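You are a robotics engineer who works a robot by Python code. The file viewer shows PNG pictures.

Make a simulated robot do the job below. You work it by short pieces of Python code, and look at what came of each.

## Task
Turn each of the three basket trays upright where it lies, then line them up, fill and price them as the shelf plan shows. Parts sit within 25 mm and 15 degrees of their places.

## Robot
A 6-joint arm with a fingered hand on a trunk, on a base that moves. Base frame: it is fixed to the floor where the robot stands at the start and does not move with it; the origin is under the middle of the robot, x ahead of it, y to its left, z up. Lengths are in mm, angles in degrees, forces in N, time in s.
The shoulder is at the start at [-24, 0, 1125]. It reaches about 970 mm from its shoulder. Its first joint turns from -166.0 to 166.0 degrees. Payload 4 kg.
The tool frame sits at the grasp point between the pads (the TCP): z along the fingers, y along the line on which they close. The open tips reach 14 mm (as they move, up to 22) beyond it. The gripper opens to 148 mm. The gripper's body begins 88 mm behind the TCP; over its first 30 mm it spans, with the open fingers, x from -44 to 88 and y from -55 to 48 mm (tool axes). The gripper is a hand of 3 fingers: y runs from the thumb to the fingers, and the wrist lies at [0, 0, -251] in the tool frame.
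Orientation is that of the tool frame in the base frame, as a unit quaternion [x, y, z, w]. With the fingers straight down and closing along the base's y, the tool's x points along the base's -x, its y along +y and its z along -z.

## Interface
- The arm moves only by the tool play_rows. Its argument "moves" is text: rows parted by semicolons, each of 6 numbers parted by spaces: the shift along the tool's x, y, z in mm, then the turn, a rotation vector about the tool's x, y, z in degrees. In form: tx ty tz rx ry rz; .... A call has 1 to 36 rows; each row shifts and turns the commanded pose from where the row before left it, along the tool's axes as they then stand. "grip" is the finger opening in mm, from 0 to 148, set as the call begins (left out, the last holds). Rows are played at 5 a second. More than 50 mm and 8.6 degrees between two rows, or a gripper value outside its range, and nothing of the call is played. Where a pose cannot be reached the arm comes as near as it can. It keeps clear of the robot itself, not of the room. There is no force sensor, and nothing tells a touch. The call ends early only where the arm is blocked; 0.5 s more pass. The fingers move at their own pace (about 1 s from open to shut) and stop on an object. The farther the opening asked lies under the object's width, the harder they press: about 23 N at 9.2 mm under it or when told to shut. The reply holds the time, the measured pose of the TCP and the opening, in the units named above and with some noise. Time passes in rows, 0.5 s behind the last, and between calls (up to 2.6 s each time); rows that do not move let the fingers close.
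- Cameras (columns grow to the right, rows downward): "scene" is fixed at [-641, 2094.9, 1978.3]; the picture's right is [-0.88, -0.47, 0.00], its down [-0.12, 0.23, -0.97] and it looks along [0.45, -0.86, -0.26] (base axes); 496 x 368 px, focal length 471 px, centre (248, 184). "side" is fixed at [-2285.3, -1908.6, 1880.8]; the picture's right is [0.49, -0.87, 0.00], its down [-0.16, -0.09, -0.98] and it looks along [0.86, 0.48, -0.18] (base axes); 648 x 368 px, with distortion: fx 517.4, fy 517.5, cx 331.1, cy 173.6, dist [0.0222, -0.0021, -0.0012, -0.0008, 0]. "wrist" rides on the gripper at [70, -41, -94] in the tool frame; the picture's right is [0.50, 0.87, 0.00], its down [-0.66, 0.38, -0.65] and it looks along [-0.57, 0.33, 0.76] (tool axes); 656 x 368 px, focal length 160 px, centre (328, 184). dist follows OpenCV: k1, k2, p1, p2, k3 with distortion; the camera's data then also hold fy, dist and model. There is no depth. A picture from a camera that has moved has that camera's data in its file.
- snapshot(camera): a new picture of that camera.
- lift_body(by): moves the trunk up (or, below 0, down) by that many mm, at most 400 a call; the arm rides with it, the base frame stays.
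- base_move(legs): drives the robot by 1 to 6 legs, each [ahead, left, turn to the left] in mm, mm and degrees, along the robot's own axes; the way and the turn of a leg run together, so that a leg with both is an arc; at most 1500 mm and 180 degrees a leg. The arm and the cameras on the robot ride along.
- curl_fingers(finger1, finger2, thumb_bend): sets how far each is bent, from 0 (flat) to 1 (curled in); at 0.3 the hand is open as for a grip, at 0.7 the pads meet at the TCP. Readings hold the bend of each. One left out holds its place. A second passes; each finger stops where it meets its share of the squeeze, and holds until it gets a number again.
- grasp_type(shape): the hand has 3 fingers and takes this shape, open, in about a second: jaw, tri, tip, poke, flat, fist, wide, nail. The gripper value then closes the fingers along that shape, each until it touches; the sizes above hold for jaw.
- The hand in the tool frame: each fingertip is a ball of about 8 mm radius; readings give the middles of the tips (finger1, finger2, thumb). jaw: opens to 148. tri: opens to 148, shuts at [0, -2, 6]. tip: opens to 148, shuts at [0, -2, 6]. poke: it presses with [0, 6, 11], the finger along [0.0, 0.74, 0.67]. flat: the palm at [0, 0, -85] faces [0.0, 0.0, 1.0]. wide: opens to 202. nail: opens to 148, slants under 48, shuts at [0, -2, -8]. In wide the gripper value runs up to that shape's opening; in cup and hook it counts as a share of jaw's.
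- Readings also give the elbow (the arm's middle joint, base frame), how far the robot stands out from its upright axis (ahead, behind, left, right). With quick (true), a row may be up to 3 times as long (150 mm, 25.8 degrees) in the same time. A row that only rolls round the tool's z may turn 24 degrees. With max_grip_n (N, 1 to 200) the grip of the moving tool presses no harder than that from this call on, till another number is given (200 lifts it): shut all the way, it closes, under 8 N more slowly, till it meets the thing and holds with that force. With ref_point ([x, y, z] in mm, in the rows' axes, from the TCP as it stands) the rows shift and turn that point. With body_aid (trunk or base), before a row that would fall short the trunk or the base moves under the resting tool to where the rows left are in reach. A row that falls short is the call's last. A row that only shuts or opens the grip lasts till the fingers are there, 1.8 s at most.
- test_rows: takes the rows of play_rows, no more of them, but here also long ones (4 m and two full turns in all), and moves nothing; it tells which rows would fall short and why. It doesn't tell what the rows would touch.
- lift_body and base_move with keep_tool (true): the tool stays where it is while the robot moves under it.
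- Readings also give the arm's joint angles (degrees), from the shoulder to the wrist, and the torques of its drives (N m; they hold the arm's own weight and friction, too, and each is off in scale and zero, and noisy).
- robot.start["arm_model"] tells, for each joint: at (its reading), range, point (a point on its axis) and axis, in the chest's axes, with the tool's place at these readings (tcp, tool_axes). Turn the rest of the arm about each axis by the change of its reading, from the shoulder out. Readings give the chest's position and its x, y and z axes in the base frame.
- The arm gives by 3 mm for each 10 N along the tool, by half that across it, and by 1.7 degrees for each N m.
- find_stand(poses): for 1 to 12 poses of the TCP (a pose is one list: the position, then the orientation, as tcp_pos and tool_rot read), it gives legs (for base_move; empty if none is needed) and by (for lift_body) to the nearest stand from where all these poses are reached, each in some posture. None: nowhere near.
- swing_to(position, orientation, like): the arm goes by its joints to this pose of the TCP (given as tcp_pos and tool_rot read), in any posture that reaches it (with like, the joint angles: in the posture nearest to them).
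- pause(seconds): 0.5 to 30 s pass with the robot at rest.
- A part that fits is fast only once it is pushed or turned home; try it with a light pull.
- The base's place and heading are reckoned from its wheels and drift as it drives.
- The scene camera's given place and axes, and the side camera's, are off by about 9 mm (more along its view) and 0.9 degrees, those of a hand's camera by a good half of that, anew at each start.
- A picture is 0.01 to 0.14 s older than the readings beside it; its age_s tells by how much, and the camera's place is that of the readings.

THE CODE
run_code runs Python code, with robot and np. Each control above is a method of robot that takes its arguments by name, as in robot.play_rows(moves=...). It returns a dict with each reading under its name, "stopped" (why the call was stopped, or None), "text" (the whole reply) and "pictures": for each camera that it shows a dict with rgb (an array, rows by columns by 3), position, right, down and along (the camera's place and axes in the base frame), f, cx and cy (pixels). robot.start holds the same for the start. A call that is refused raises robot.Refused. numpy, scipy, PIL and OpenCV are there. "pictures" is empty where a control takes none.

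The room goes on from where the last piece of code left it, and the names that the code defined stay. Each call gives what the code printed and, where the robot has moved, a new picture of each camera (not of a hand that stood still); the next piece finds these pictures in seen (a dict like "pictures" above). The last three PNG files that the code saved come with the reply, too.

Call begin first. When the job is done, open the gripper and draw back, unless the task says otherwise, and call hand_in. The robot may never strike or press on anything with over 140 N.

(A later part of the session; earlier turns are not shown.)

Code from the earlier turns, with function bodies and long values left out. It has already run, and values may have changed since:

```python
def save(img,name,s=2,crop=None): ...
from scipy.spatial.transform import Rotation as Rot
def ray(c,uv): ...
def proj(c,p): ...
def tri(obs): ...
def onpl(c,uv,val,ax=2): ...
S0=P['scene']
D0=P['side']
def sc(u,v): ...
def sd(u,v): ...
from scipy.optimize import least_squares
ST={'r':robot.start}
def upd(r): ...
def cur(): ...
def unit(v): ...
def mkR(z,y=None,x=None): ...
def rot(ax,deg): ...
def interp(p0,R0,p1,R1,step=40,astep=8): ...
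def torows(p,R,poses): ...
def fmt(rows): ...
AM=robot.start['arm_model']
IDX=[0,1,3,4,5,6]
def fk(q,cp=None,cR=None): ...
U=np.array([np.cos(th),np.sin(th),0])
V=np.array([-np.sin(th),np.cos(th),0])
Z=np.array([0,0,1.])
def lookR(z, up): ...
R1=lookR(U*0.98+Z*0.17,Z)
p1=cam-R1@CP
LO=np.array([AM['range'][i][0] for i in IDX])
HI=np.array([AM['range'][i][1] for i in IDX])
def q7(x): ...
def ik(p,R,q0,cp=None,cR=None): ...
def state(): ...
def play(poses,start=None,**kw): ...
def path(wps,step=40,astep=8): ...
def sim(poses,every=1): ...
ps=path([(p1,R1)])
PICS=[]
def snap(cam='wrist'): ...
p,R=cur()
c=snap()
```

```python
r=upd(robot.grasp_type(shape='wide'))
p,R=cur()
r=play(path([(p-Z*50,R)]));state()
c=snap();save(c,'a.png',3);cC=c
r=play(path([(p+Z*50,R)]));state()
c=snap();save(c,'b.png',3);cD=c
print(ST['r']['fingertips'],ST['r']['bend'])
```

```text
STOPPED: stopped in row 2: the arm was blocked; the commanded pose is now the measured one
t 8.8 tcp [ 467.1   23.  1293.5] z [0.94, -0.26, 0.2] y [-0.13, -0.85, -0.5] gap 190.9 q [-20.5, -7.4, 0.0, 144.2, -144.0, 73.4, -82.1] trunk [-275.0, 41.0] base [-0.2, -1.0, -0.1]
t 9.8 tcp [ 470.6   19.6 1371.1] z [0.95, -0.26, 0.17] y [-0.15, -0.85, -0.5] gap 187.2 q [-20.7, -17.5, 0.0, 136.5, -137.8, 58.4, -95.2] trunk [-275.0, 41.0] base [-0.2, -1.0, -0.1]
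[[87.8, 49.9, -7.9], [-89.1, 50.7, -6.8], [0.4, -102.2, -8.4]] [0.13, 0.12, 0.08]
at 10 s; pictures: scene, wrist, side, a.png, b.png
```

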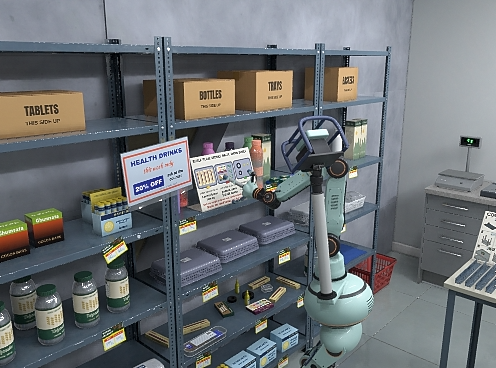

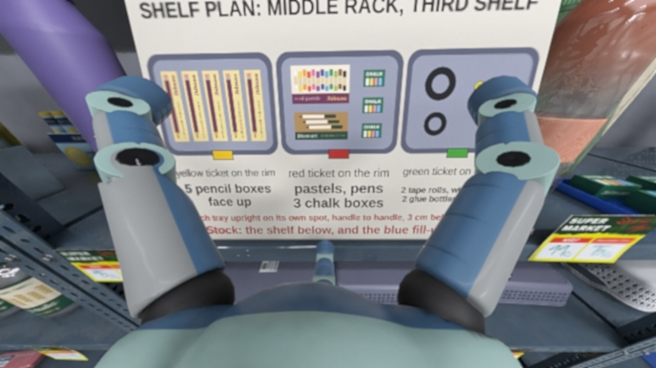

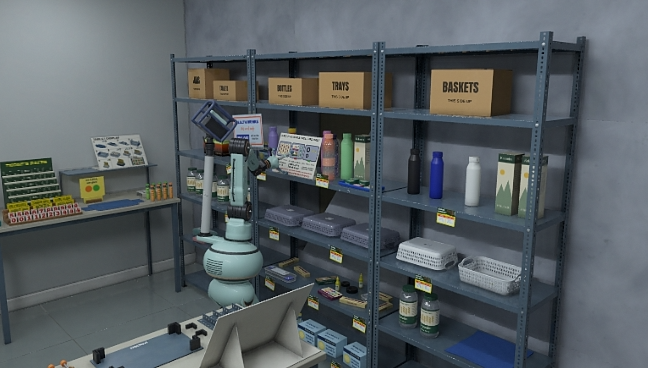

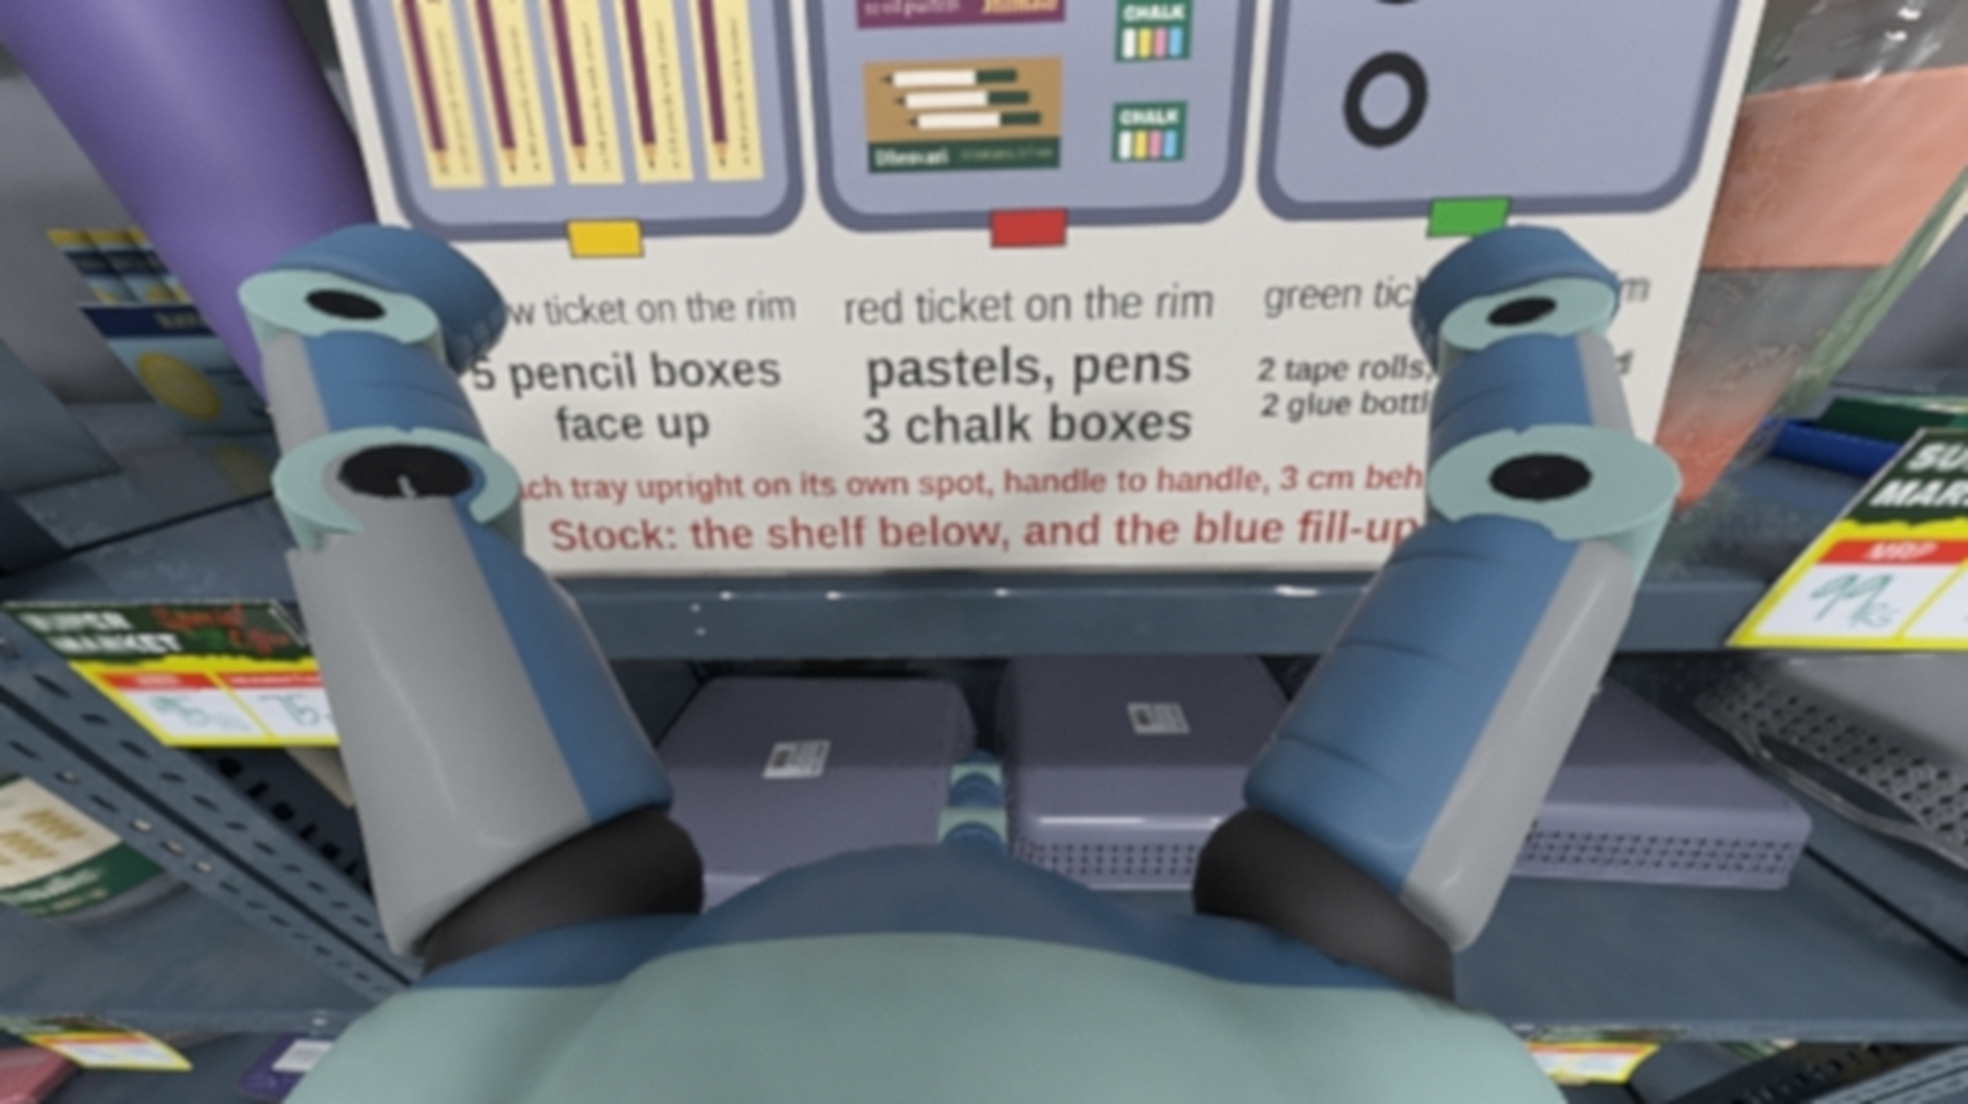

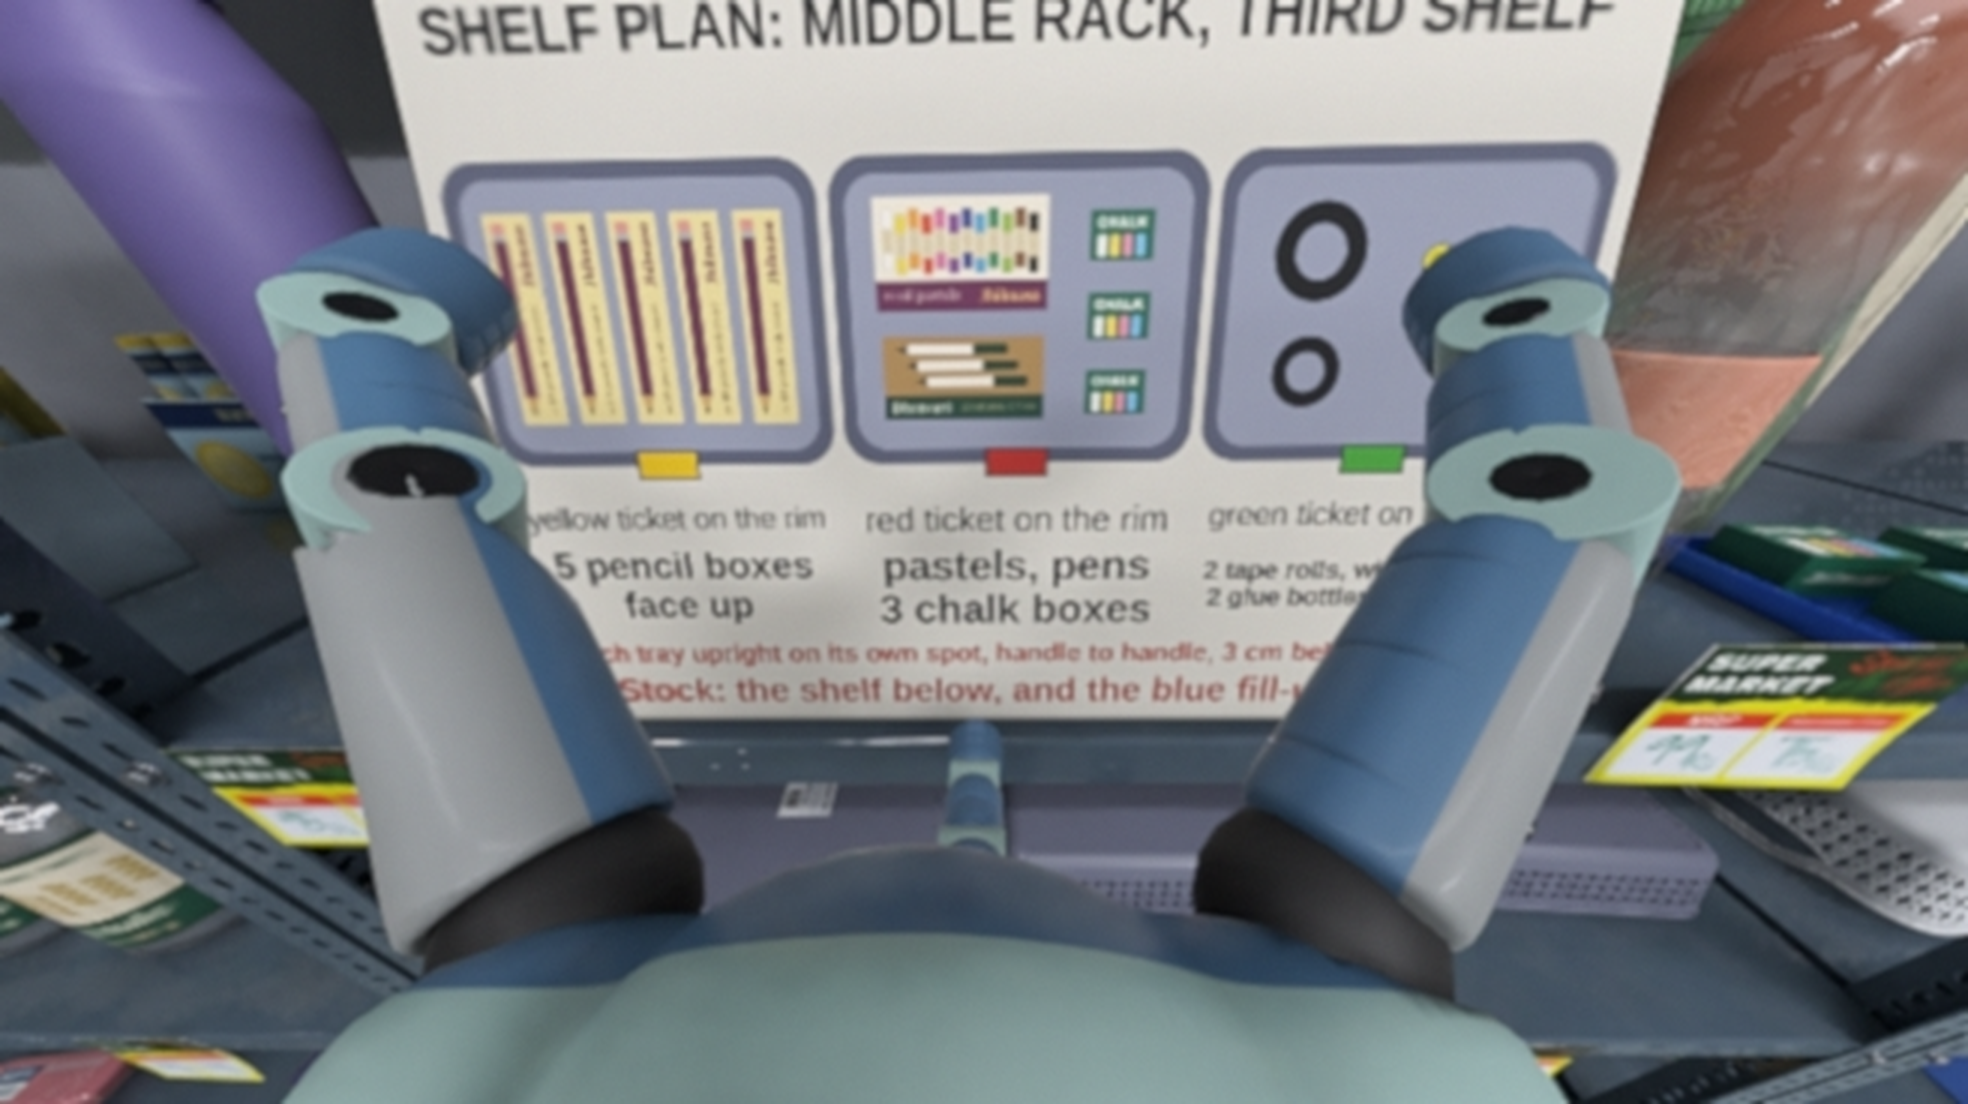

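```python
def S(u,v,z): return u*U+v*V+z*Z
def toS(p): p=np.array(p,float); return np.stack([p@U,p@V,p@Z],-1)
def dirv(pitch,yaw=0):
    # pitch down (deg), yaw left from shelf normal
    a,b=np.radians(pitch),np.radians(yaw)
    return np.cos(a)*(np.cos(b)*U+np.sin(b)*V)-np.sin(a)*Z
print(toS(cur()[0]))
for n,pt in [('tray2',[709.6,-193.7,927.2]),('tray3',[622.4,-558.8,930.5]),('tagU',[461.8,-289.6,1242.3]),('tagl3',[380,-604,398])]: print(n,toS(pt))
ps=path([(S(430,-100,1380),lookR(dirv(0,-5),Z)),(S(440,-270,1370),lookR(dirv(10,-10),Z))]);sim(ps,2)
```

```text
[ 448.   145.4 1371.1]
tray2 [735.5   4.3 927.2]
tray3 [ 749.7 -370.8  930.5]
tagU [ 522.7 -154.7 1242.3]
tagl3 [ 528.4 -479.6  398. ]
0 [ -14.2  -21.8    0.   138.6 -141.3   52.2  -92.7] 0.0 elbow [ -76.   -23.6 1497.3] wr [ 220.9   56.1 1334.8]
2 [   1.7  -28.4    0.   140.7 -153.9   38.8  -81.8] 0.0 elbow [-121.1    6.1 1489. ] wr [ 197.4   -3.6 1349.8]
3 [  10.4  -30.4    0.   140.7 -164.    32.9  -72.2] 2.4 elbow [-131.3   30.1 1485.1] wr [ 186.6  -30.7 1357.8]
4 [  14.5  -31.6    0.   139.7 -164.    28.6  -71.9] 17.8 elbow [-136.4   43.  1482.2] wr [ 180.8  -42.4 1368.2]
5 [  18.7  -32.2    0.   138.4 -164.    24.6  -71.7] 33.6 elbow [-136.4   55.4 1480.6] wr [ 177.3  -54.1 1378.2]
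6 [  22.7  -32.1    0.   136.8 -164.    21.   -71.6] 49.6 elbow [-131.8   66.3 1480.2] wr [ 176.   -66.5 1388. ]
7 [  26.7  -30.6    0.   134.4 -164.    17.5  -71.6] 63.3 elbow [-118.5   72.7 1482.8] wr [ 180.8  -82.  1396.9]
8 [  30.6  -28.6    0.   131.7 -164.    14.1  -71.8] 76.2 elbow [-102.3   75.9 1486. ] wr [ 187.   -99.6 1405.9]
9 [  34.4  -26.1    0.   128.5 -164.    10.6  -72.3] 88.3 elbow [ -83.9   75.5 1489.6] wr [ 194.1 -119.7 1415.2]
10 [  38.1  -23.2    0.   124.9 -164.     7.1  -73. ] 99.2 elbow [ -64.    71.1 1493.2] wr [ 201.8 -142.4 1424.7]
11 [  41.7  -19.9    0.   120.8 -164.     3.3  -73.9] 109.0 elbow [ -43.3   62.7 1496.3] wr [ 209.5 -167.9 1434.6]
at 10 s; pictures: none, as the robot has not moved
```

```python
for z in (750,850,950): print(z,onpl(D0,(325,352),z),onpl(S0,(445,285),z), onpl(D0,(243,304),z))
b=-U*200
r=upd(robot.base_move(legs=[[b[0],b[1],0],[0,0,-15.5]]));state();print(r['text'])
```

```text
750 [-562.4 -906.1  750. ] [-494.6 -563.2  750. ] [-363.9 -310.8  750. ]
850 [-714.8 -994.7  850. ] [-506.6 -346.8  850. ] [-533.8 -452.1  850. ]
950 [ -867.1 -1083.4   950. ] [-518.5 -130.4  950. ] [-703.8 -593.4  950. ]
t 12.6 tcp [ 266.2  -52.6 1369.5] z [0.84, -0.51, 0.17] y [-0.37, -0.78, -0.5] gap 187.2 q [-20.6, -17.4, 0.0, 136.6, -138.0, 58.5, -95.0] trunk [-275.0, 42.0] base [-194.0, 51.7, -15.6]
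t: 12.6
tcp_pos: [266.2, -52.6, 1369.5]
tool_rot: [0.552, -0.33, 0.766, 0.004]
finger_gap: 187.2
shape: wide
bend: [0.13, 0.12, 0.08]
fingertips: [[87.8, 49.9, -7.9], [-89.1, 50.7, -6.8], [0.4, -102.2, -8.4]]
joint angles: [-20.6, -17.4, 0.0, 136.6, -138.0, 58.5, -95.0]
joint torques: [-0.46, -5.16, 0.49, -8.59, -0.67, 0.95, -0.06]
elbow: [-247.9, 39.0, 1499.7]
trunk travel left (down, up): [-275.0, 42.0]
robot x, y, heading: [-194.0, 51.7, -15.6]
stands out: [493.0, 278.0, 362.0, 260.0]
chest position: [-245.7, 67.4, 1129.4]
chest axes: [[0.9552, -0.2647, -0.1323], [0.267, 0.9637, -0.0001], [0.1275, -0.0352, 0.9912]]
at 13 s; pictures: scene, wrist, side
```

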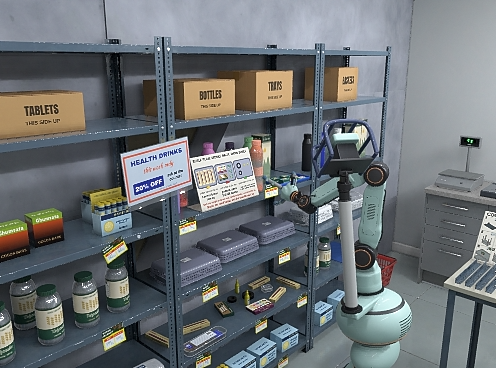

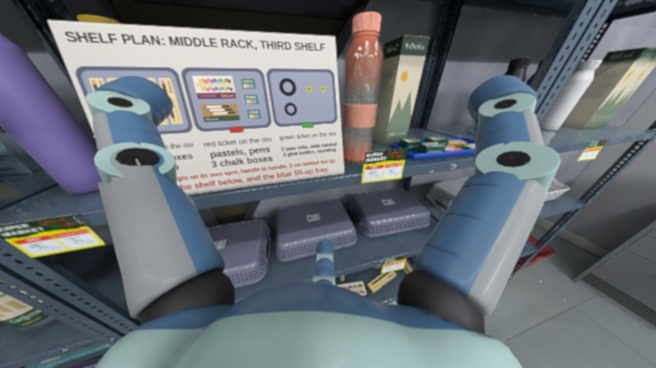

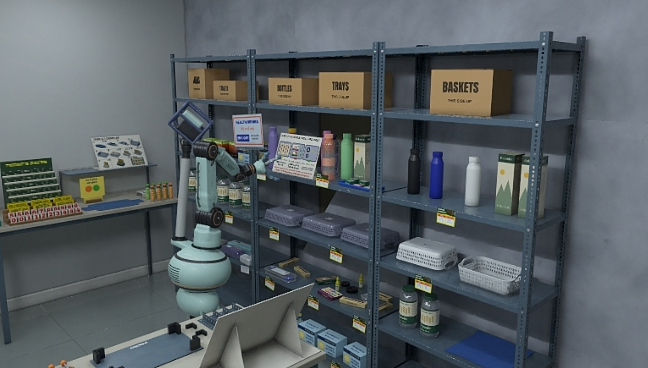

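```python
def quat(R): return [float(x) for x in Rot.from_matrix(R).as_quat()]
p1=S(330,-200,1330);R1=lookR(dirv(15,-15),Z)
q,e=ik(p1,R1,[15,0,0,110,0,-30,90]);print(q,e)
r=upd(robot.swing_to(position=list(p1),orientation=quat(R1),like=list(q)));state()
ps=path([(S(480,-380,1400),lookR(dirv(15,-10),Z))]);sim(ps,3)
```

```text
[ 25.9 -10.    0.  117.2 -50.1 -14.5 170. ] 5.243951054236513e-12
t 17.5 tcp [ 264.8 -281.3 1330.3] z [0.83, -0.49, -0.26] y [-0.55, -0.68, -0.49] gap 187.2 q [25.7, -9.8, 0.0, 117.1, -49.8, -14.3, 169.9] trunk [-275.0, 42.0] base [-194.0, 51.7, -15.6]
0 [ 27.6  -5.7   0.  112.2 -52.6 -16.  172. ] 9.2 elbow [-168.7   45.5 1498.3] wr [  70.5 -185.6 1396.8]
1 [ 29.2  -1.5   0.  107.4 -53.1 -17.4 172. ] 19.3 elbow [-149.4   26.2 1494.1] wr [  84.5 -212.1 1396.8]
2 [ 30.5   2.7   0.  102.3 -53.6 -18.6 172. ] 29.9 elbow [-131.5    6.2 1488. ] wr [  98.  -238.4 1396.4]
3 [ 31.6   6.9   0.   97.  -53.9 -19.5 172. ] 41.0 elbow [-114.9  -14.  1480. ] wr [ 111.2 -264.4 1395.6]
4 [ 32.6  11.    0.   91.5 -54.2 -20.1 172. ] 52.7 elbow [ -99.3  -34.4 1470.3] wr [ 124.1 -289.7 1394.2]
5 [ 33.4  15.2   0.   85.7 -54.3 -20.5 172. ] 65.1 elbow [ -84.8  -54.6 1458.7] wr [ 136.7 -314.3 1392.4]
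6 [ 34.1  19.4   0.   79.8 -54.4 -20.6 172. ] 78.3 elbow [ -71.2  -74.6 1445.3] wr [ 149.  -338.  1389.9]
at 18 s; pictures: scene, wrist, side
```

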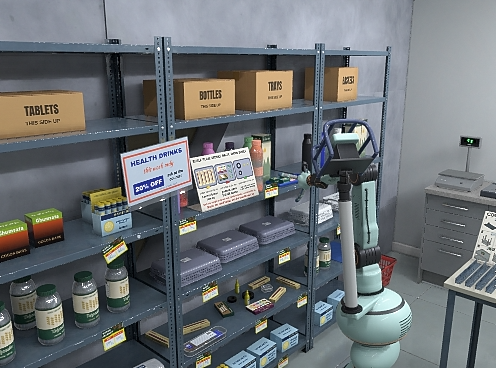

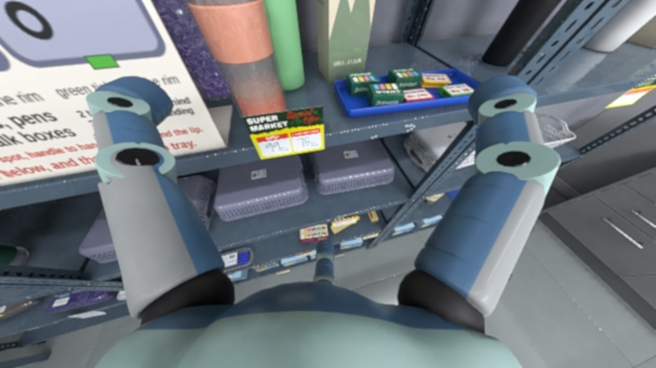

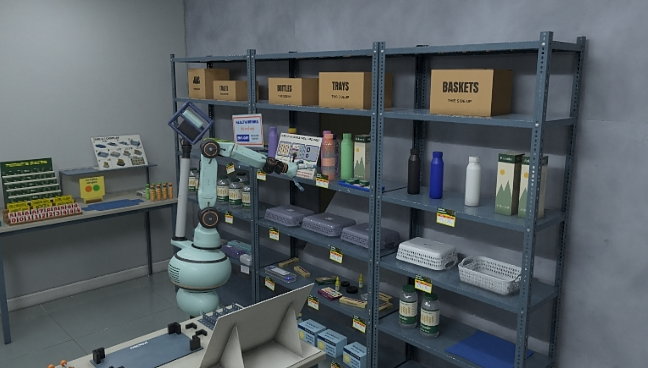

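```python
def sim2(poses,verbose=False):
    q=np.array(ST['r']['joint angles']);Q=[];E=[]
    for i,(p,R) in enumerate(poses):
        q,e=ik(p,R,q);Q.append(q);E.append(e)
    Q=np.array(Q)
    dq=np.abs(np.diff(np.vstack([ST['r']['joint angles'],Q]),axis=0)).max()
    print('sim: maxerr %.1f maxdq %.1f'%(max(E),dq),'qmin',Q.min(0)[IDX],'qmax',Q.max(0)[IDX],'end',Q[-1][IDX])
    return max(E)<2 and Q[:,3].max()<141
ps=path([(S(380,-250,1400),lookR(dirv(25,-20),Z)),(S(500,-350,1370),lookR(dirv(30,-20),Z))])
if sim2(ps):
    r=play(ps);state();c=snap();save(c,'a.png',3);cE=c
```

```text
sim: maxerr 37.6 maxdq 70.3 qmin [ 22.   -7.8  44.3 -50.9  -7.3 101.1] qmax [ 30.5  30.  111.1  20.8  40.2 172. ] end [ 30.5  30.   44.3  16.8  40.2 105.6]
at 18 s; pictures: none, as the robot has not moved
```

```python
def iks(p,R,cp=None,cR=None):
    out=[]
    r=ST['r'];cpos=np.array(r['chest position']) if cp is None else cp
    w=p-R[:,2]*251-cpos; q1=-(np.degrees(np.arctan2(w[1],w[0]))-r['robot x, y, heading'][2])
    for q5,q6 in ((0,40),(0,-40),(90,40),(-90,40),(90,-40),(-90,-40)):
        for q7_ in (-110,0,110):
            q,e=ik(p,R,[q1,15,0,100,q5,q6,q7_],cp,cR)
            if e<1 and not any(np.abs(q-o).max()<2 for o in out): out.append(q)
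    return sorted(out,key=lambda q:abs(q[4]))
def swing(p,R,q=None):
    if q is None: q=iks(p,R)[0]
    r=upd(robot.swing_to(position=[float(x) for x in p],orientation=quat(R),like=[float(x) for x in q]));state();return r
p1,R1=S(330,-220,1340),lookR(dirv(35,-20),Z)
print(iks(p1,R1))
swing(p1,R1)
ps=path([(S(500,-350,1360),lookR(dirv(30,-20),Z))])
if sim2(ps):
    r=play(ps);state();c=snap();save(c,'a.png',3);cE=c
```

```text
[array([ 25.6,  -6. ,   0. ,  97.9,  13.9,  26.8, 107.6])]
t 19.4 tcp [ 259.7 -301.  1340.3] z [0.66, -0.48, -0.58] y [-0.74, -0.53, -0.41] gap 187.2 q [25.4, -5.9, 0.0, 97.6, 12.7, 27.1, 108.8] trunk [-275.0, 42.0] base [-194.0, 51.7, -15.6]
sim: maxerr 0.0 maxdq 12.5 qmin [ 26.5  -0.8  47.2  14.9  27.5 103. ] qmax [ 30.4  29.3  91.6  18.4  38.1 106.4] end [ 30.4  29.3  47.2  17.5  38.1 104.7]
t 21.1 tcp [ 387.1 -471.2 1358.3] z [0.71, -0.5, -0.5] y [-0.7, -0.56, -0.44] gap 187.2 q [30.6, 29.4, 0.0, 47.5, 18.6, 37.8, 103.8] trunk [-275.0, 42.0] base [-194.0, 51.6, -15.6]
at 21 s; pictures: scene, wrist, side, a.png
```

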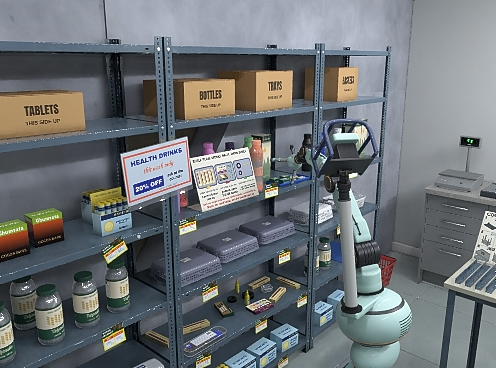

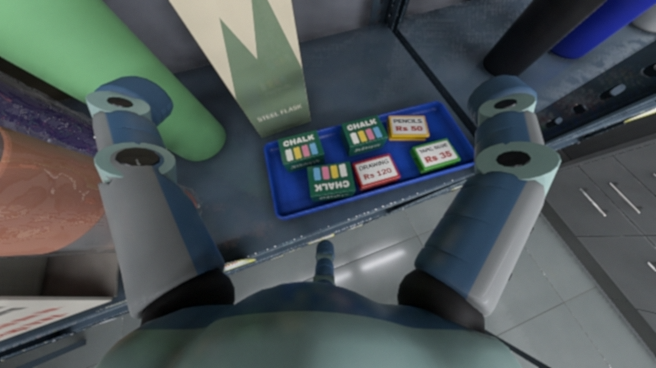

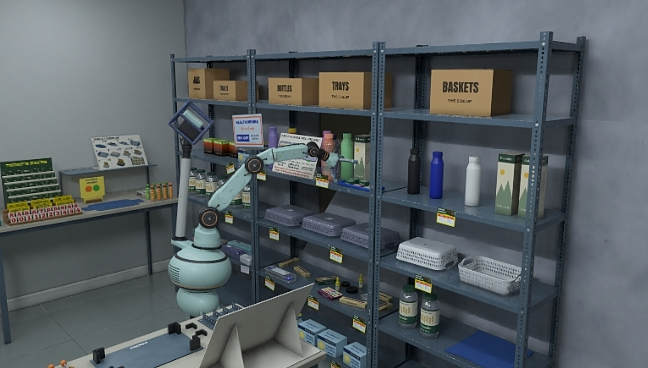

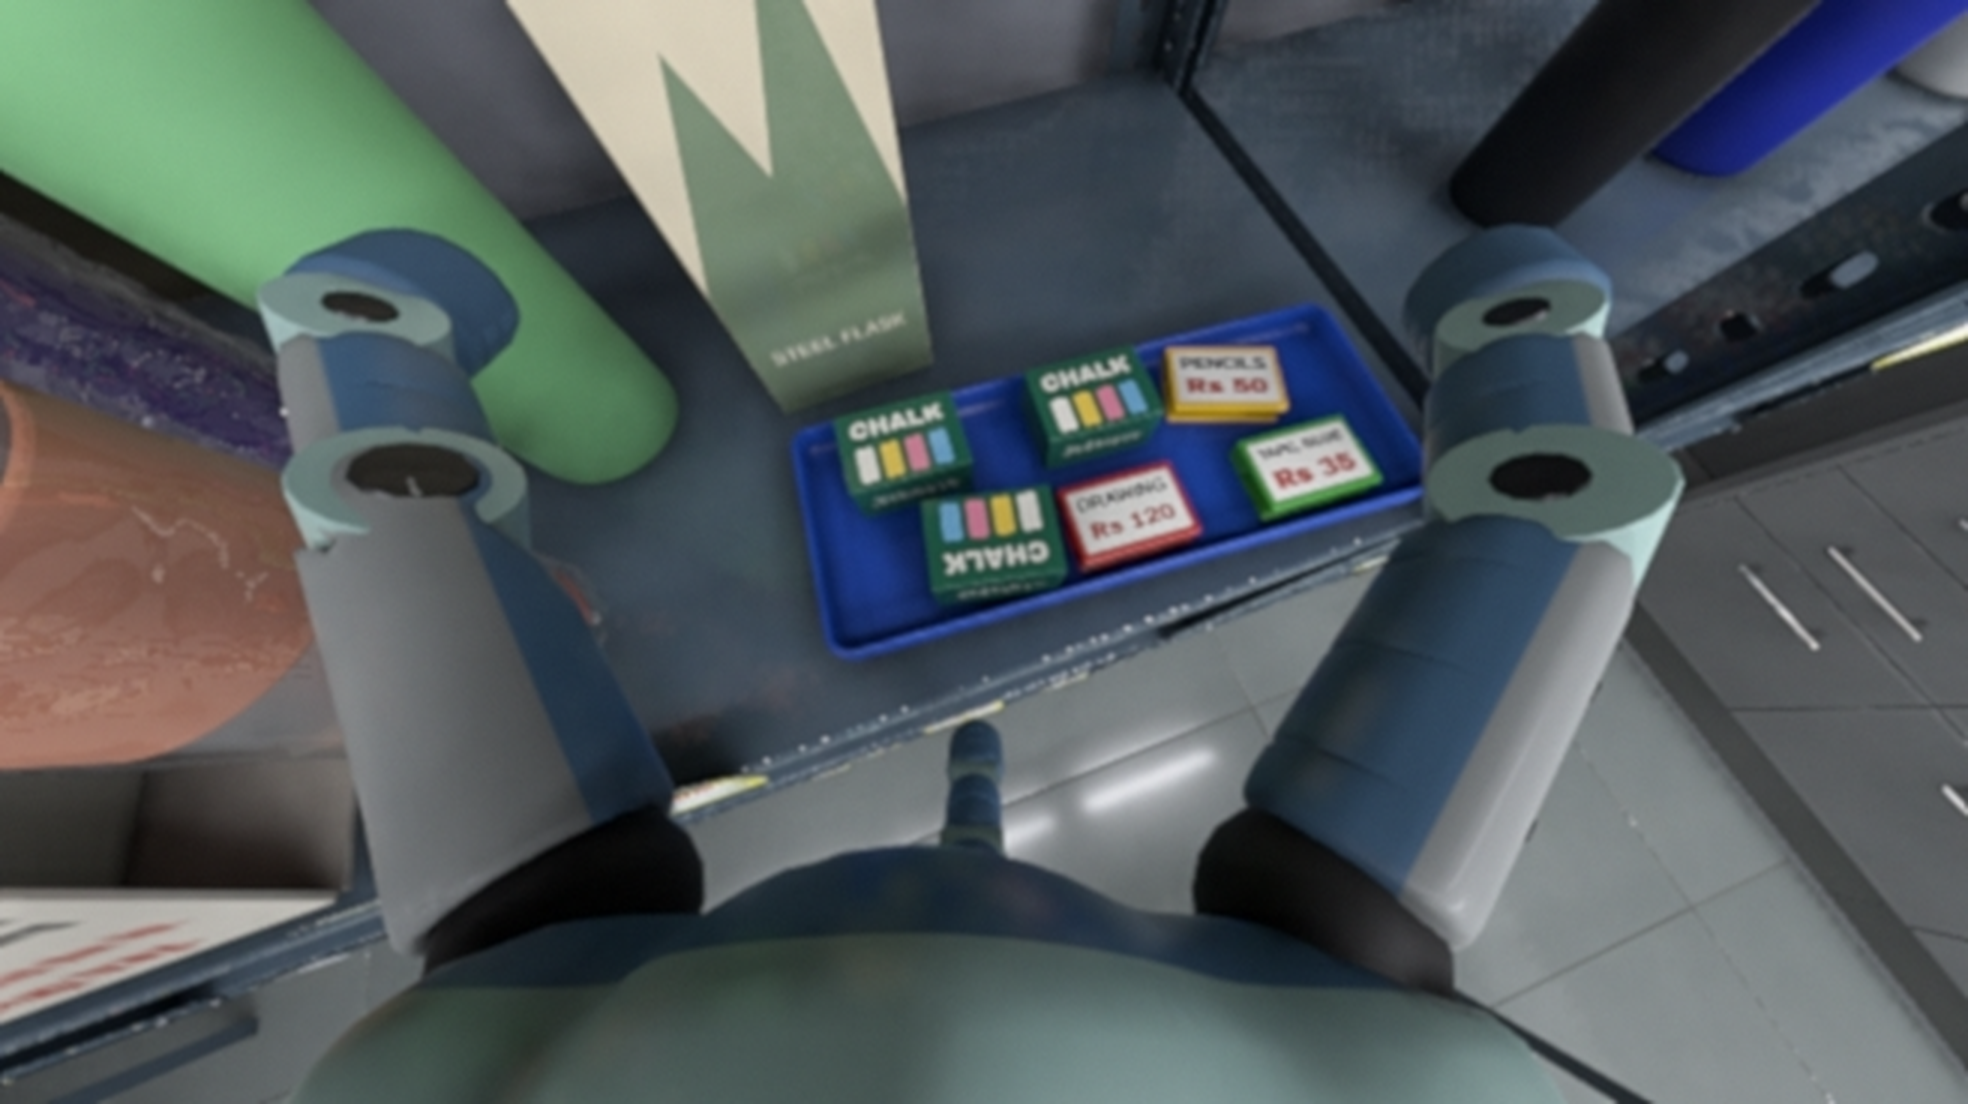

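```python
ps=path([(S(430,-390,1300),lookR(dirv(30,-20),Z))])
if sim2(ps):
    r=play(ps);state();c=snap();save(c,'a.png',3);cF=c
ps=path([(S(400,-390,1230),lookR(dirv(35,-20),Z))])
if sim2(ps):
    r=play(ps);state();c=snap();save(c,'b.png',5,(200,0,520,160));cG=c
```

```text
sim: maxerr 0.0 maxdq 10.3 qmin [32.9 20.7 57.8 24.9 27.  77.7] qmax [37.8 25.3 72.3 41.1 32.8 96.3] end [37.8 20.7 72.3 41.1 27.  77.7]
t 22.2 tcp [ 309.2 -492.7 1305.3] z [0.71, -0.51, -0.49] y [-0.7, -0.56, -0.44] gap 187.2 q [37.8, 20.4, 0.0, 72.4, 41.5, 26.7, 77.4] trunk [-275.0, 42.0] base [-194.1, 51.6, -15.6]
sim: maxerr 0.0 maxdq 3.5 qmin [38.2 19.7 75.8 43.6 24.6 68.5] qmax [38.9 20.1 82.5 47.7 26.  74.4] end [38.9 19.7 82.5 47.7 24.6 68.5]
t 23.3 tcp [ 281.2 -482.4 1225.1] z [0.66, -0.48, -0.58] y [-0.74, -0.53, -0.41] gap 187.2 q [38.7, 19.9, 0.0, 83.0, 47.4, 24.1, 68.7] trunk [-275.0, 42.0] base [-194.0, 51.6, -15.6]
at 23 s; pictures: scene, wrist, side, a.png, b.png
```

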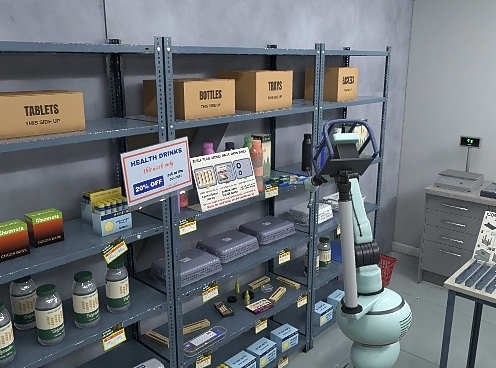

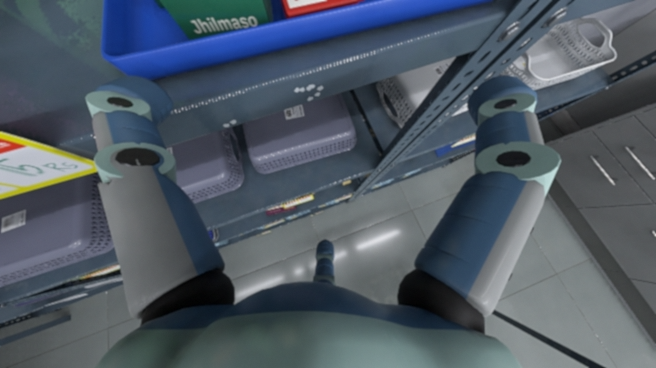

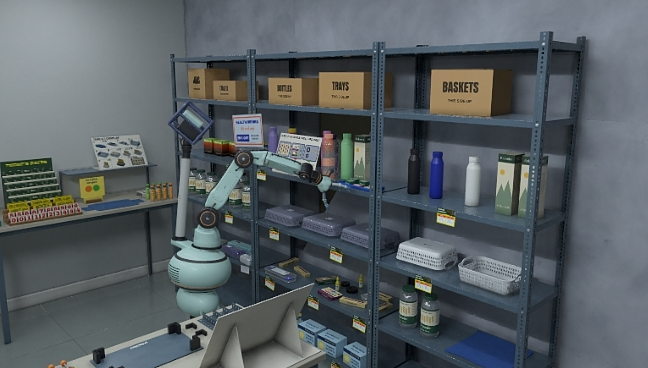

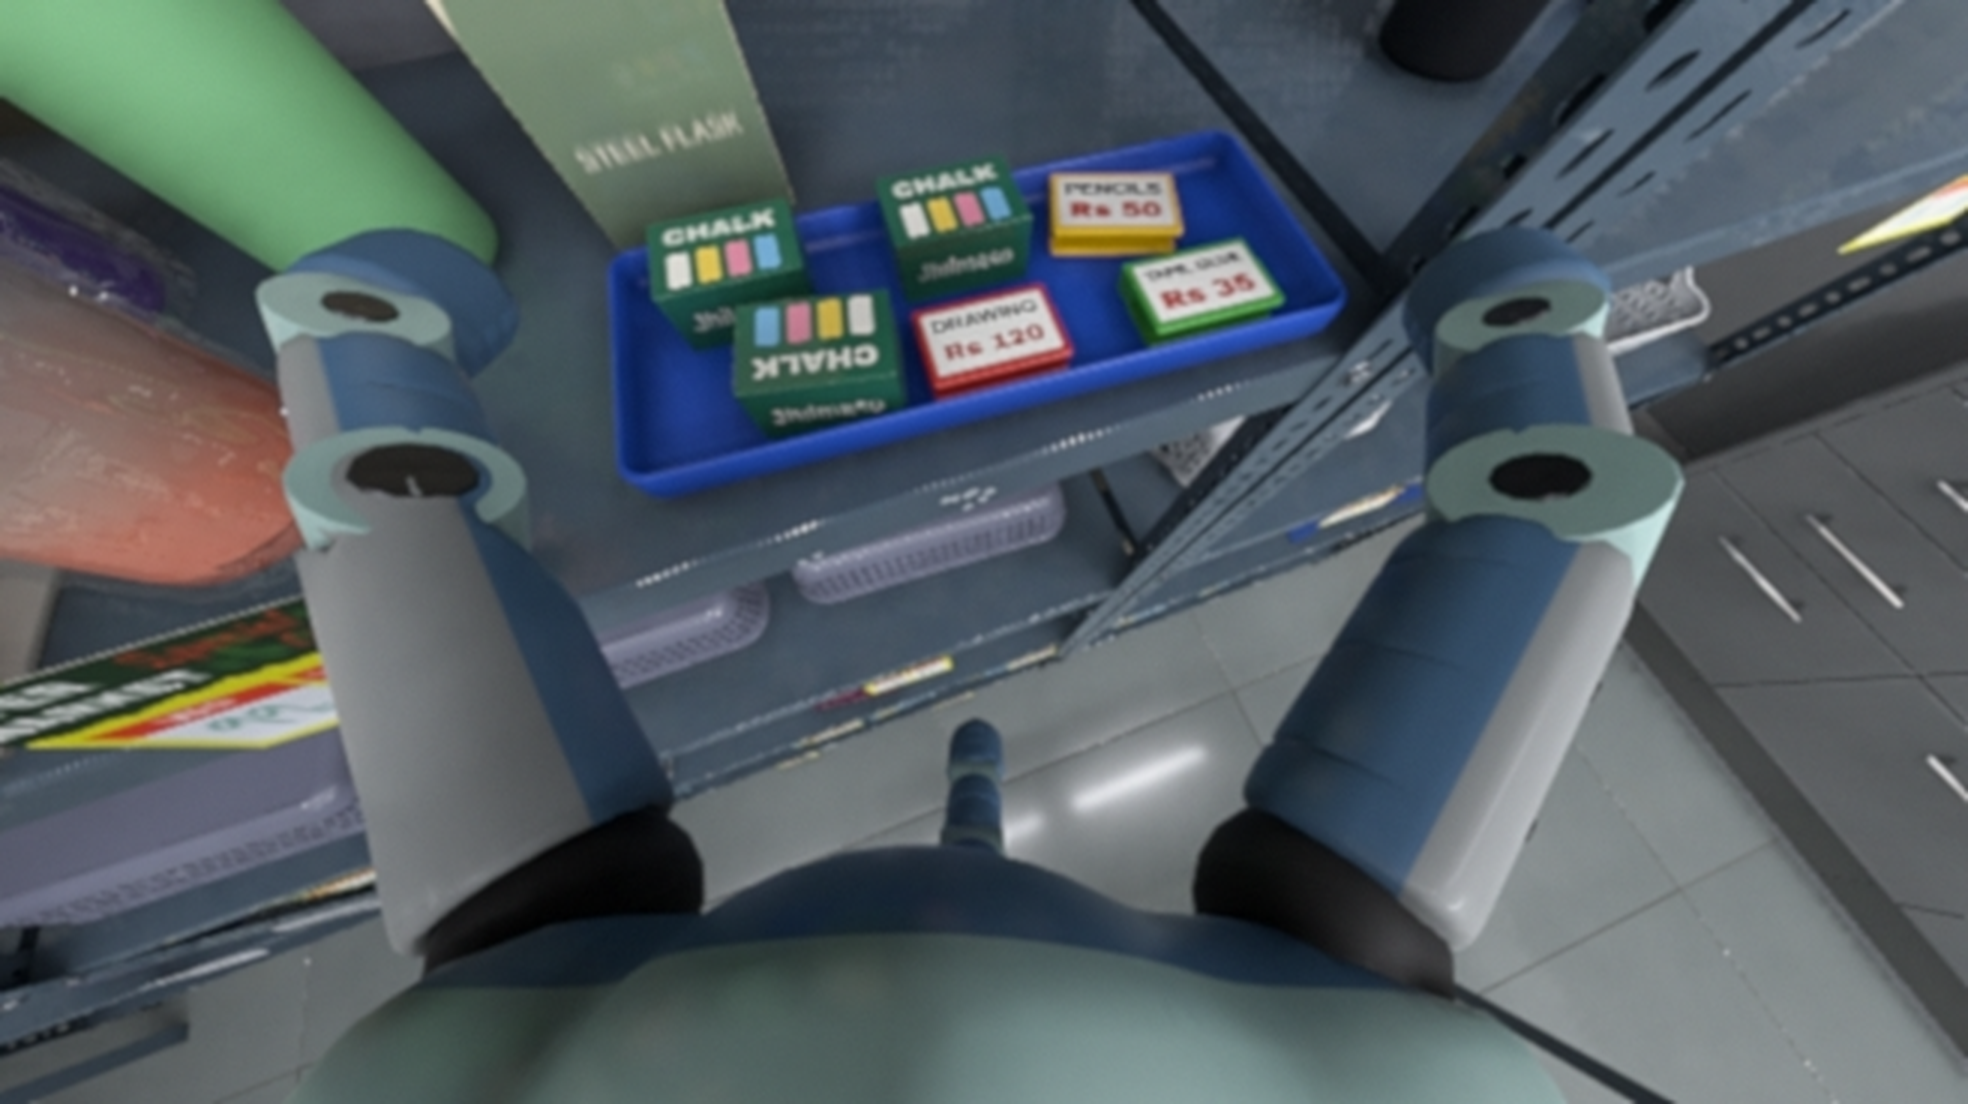

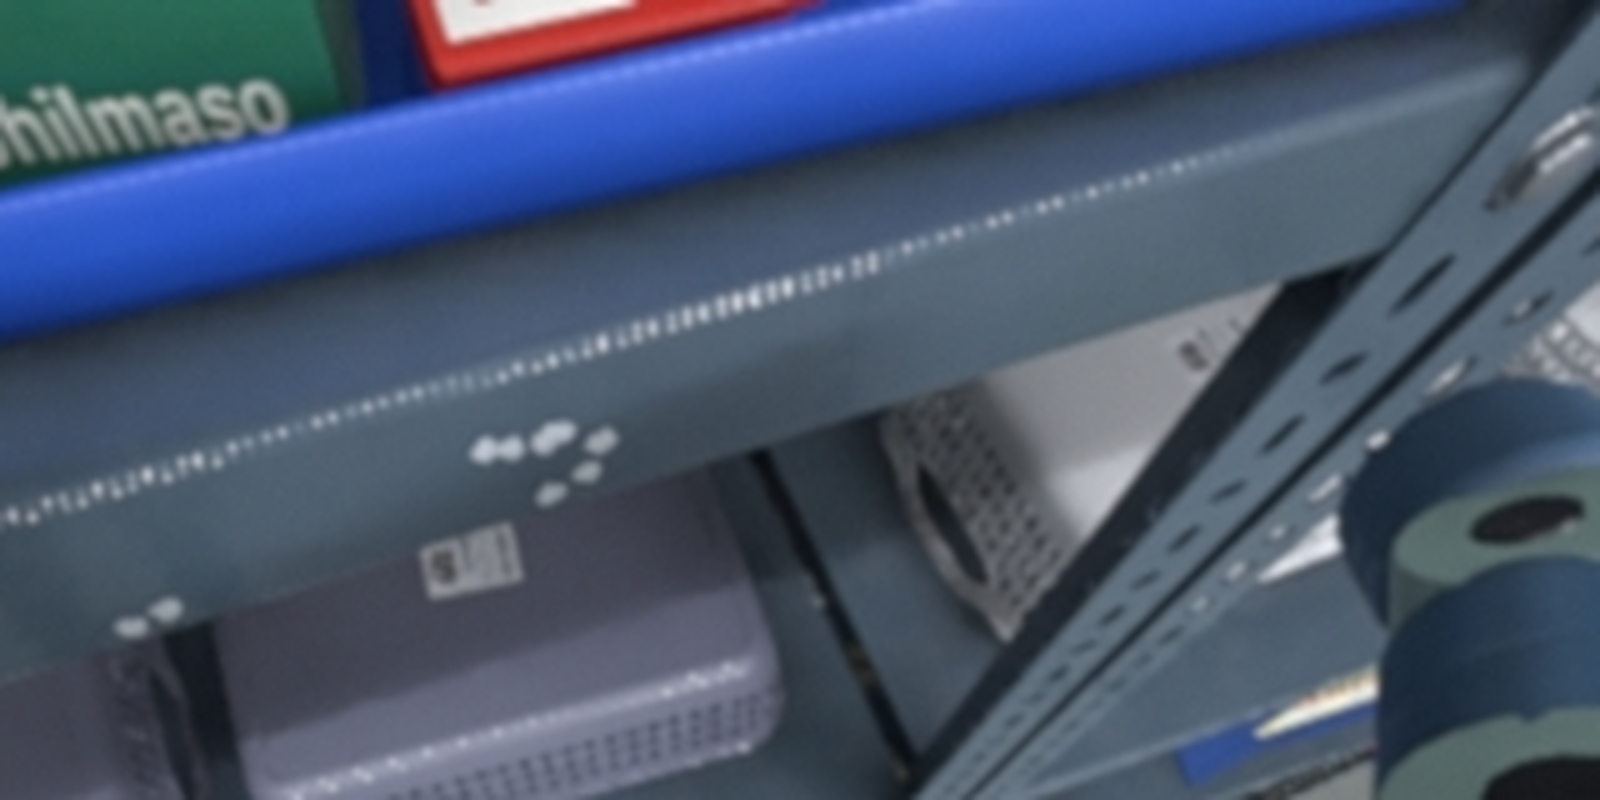

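```python
for i,(v,yaw) in enumerate(((-330,-10),)):
    p1,R1=S(400,v,1050),lookR(dirv(10,yaw),Z)
    print(iks(p1,R1))
ps=path([(S(330,-300,1100),lookR(dirv(30,-20),Z)),(S(430,-330,1000),lookR(dirv(10,-12),Z))])
if sim2(ps):
    r=play(ps);state();c=snap();save(c,'a.png',3);cH=c
```

```text
[array([ 36.8,  35.8,   0. , 109.5, -32.6, -57.1, 139.5]), array([ 36.9,  35.8,   0. , 109.5, 147.4,  57.1, -40.4])]
sim: maxerr 0.0 maxdq 24.9 qmin [ 33.5  13.7  91.7  62.2  16.5 -44.5] qmax [ 37.9  43.7 119.6 154.2  57.5  53.5] end [ 33.5  43.7 103.7 154.2  57.5 -44.5]
t 25.5 tcp [ 323.4 -430.8 1002.5] z [0.87, -0.45, -0.18] y [-0.48, -0.73, -0.5] gap 187.2 q [33.6, 43.1, 0.0, 104.3, 153.8, 57.3, -44.3] trunk [-275.0, 42.0] base [-194.0, 51.6, -15.6]
at 25 s; pictures: scene, wrist, side, a.png
```

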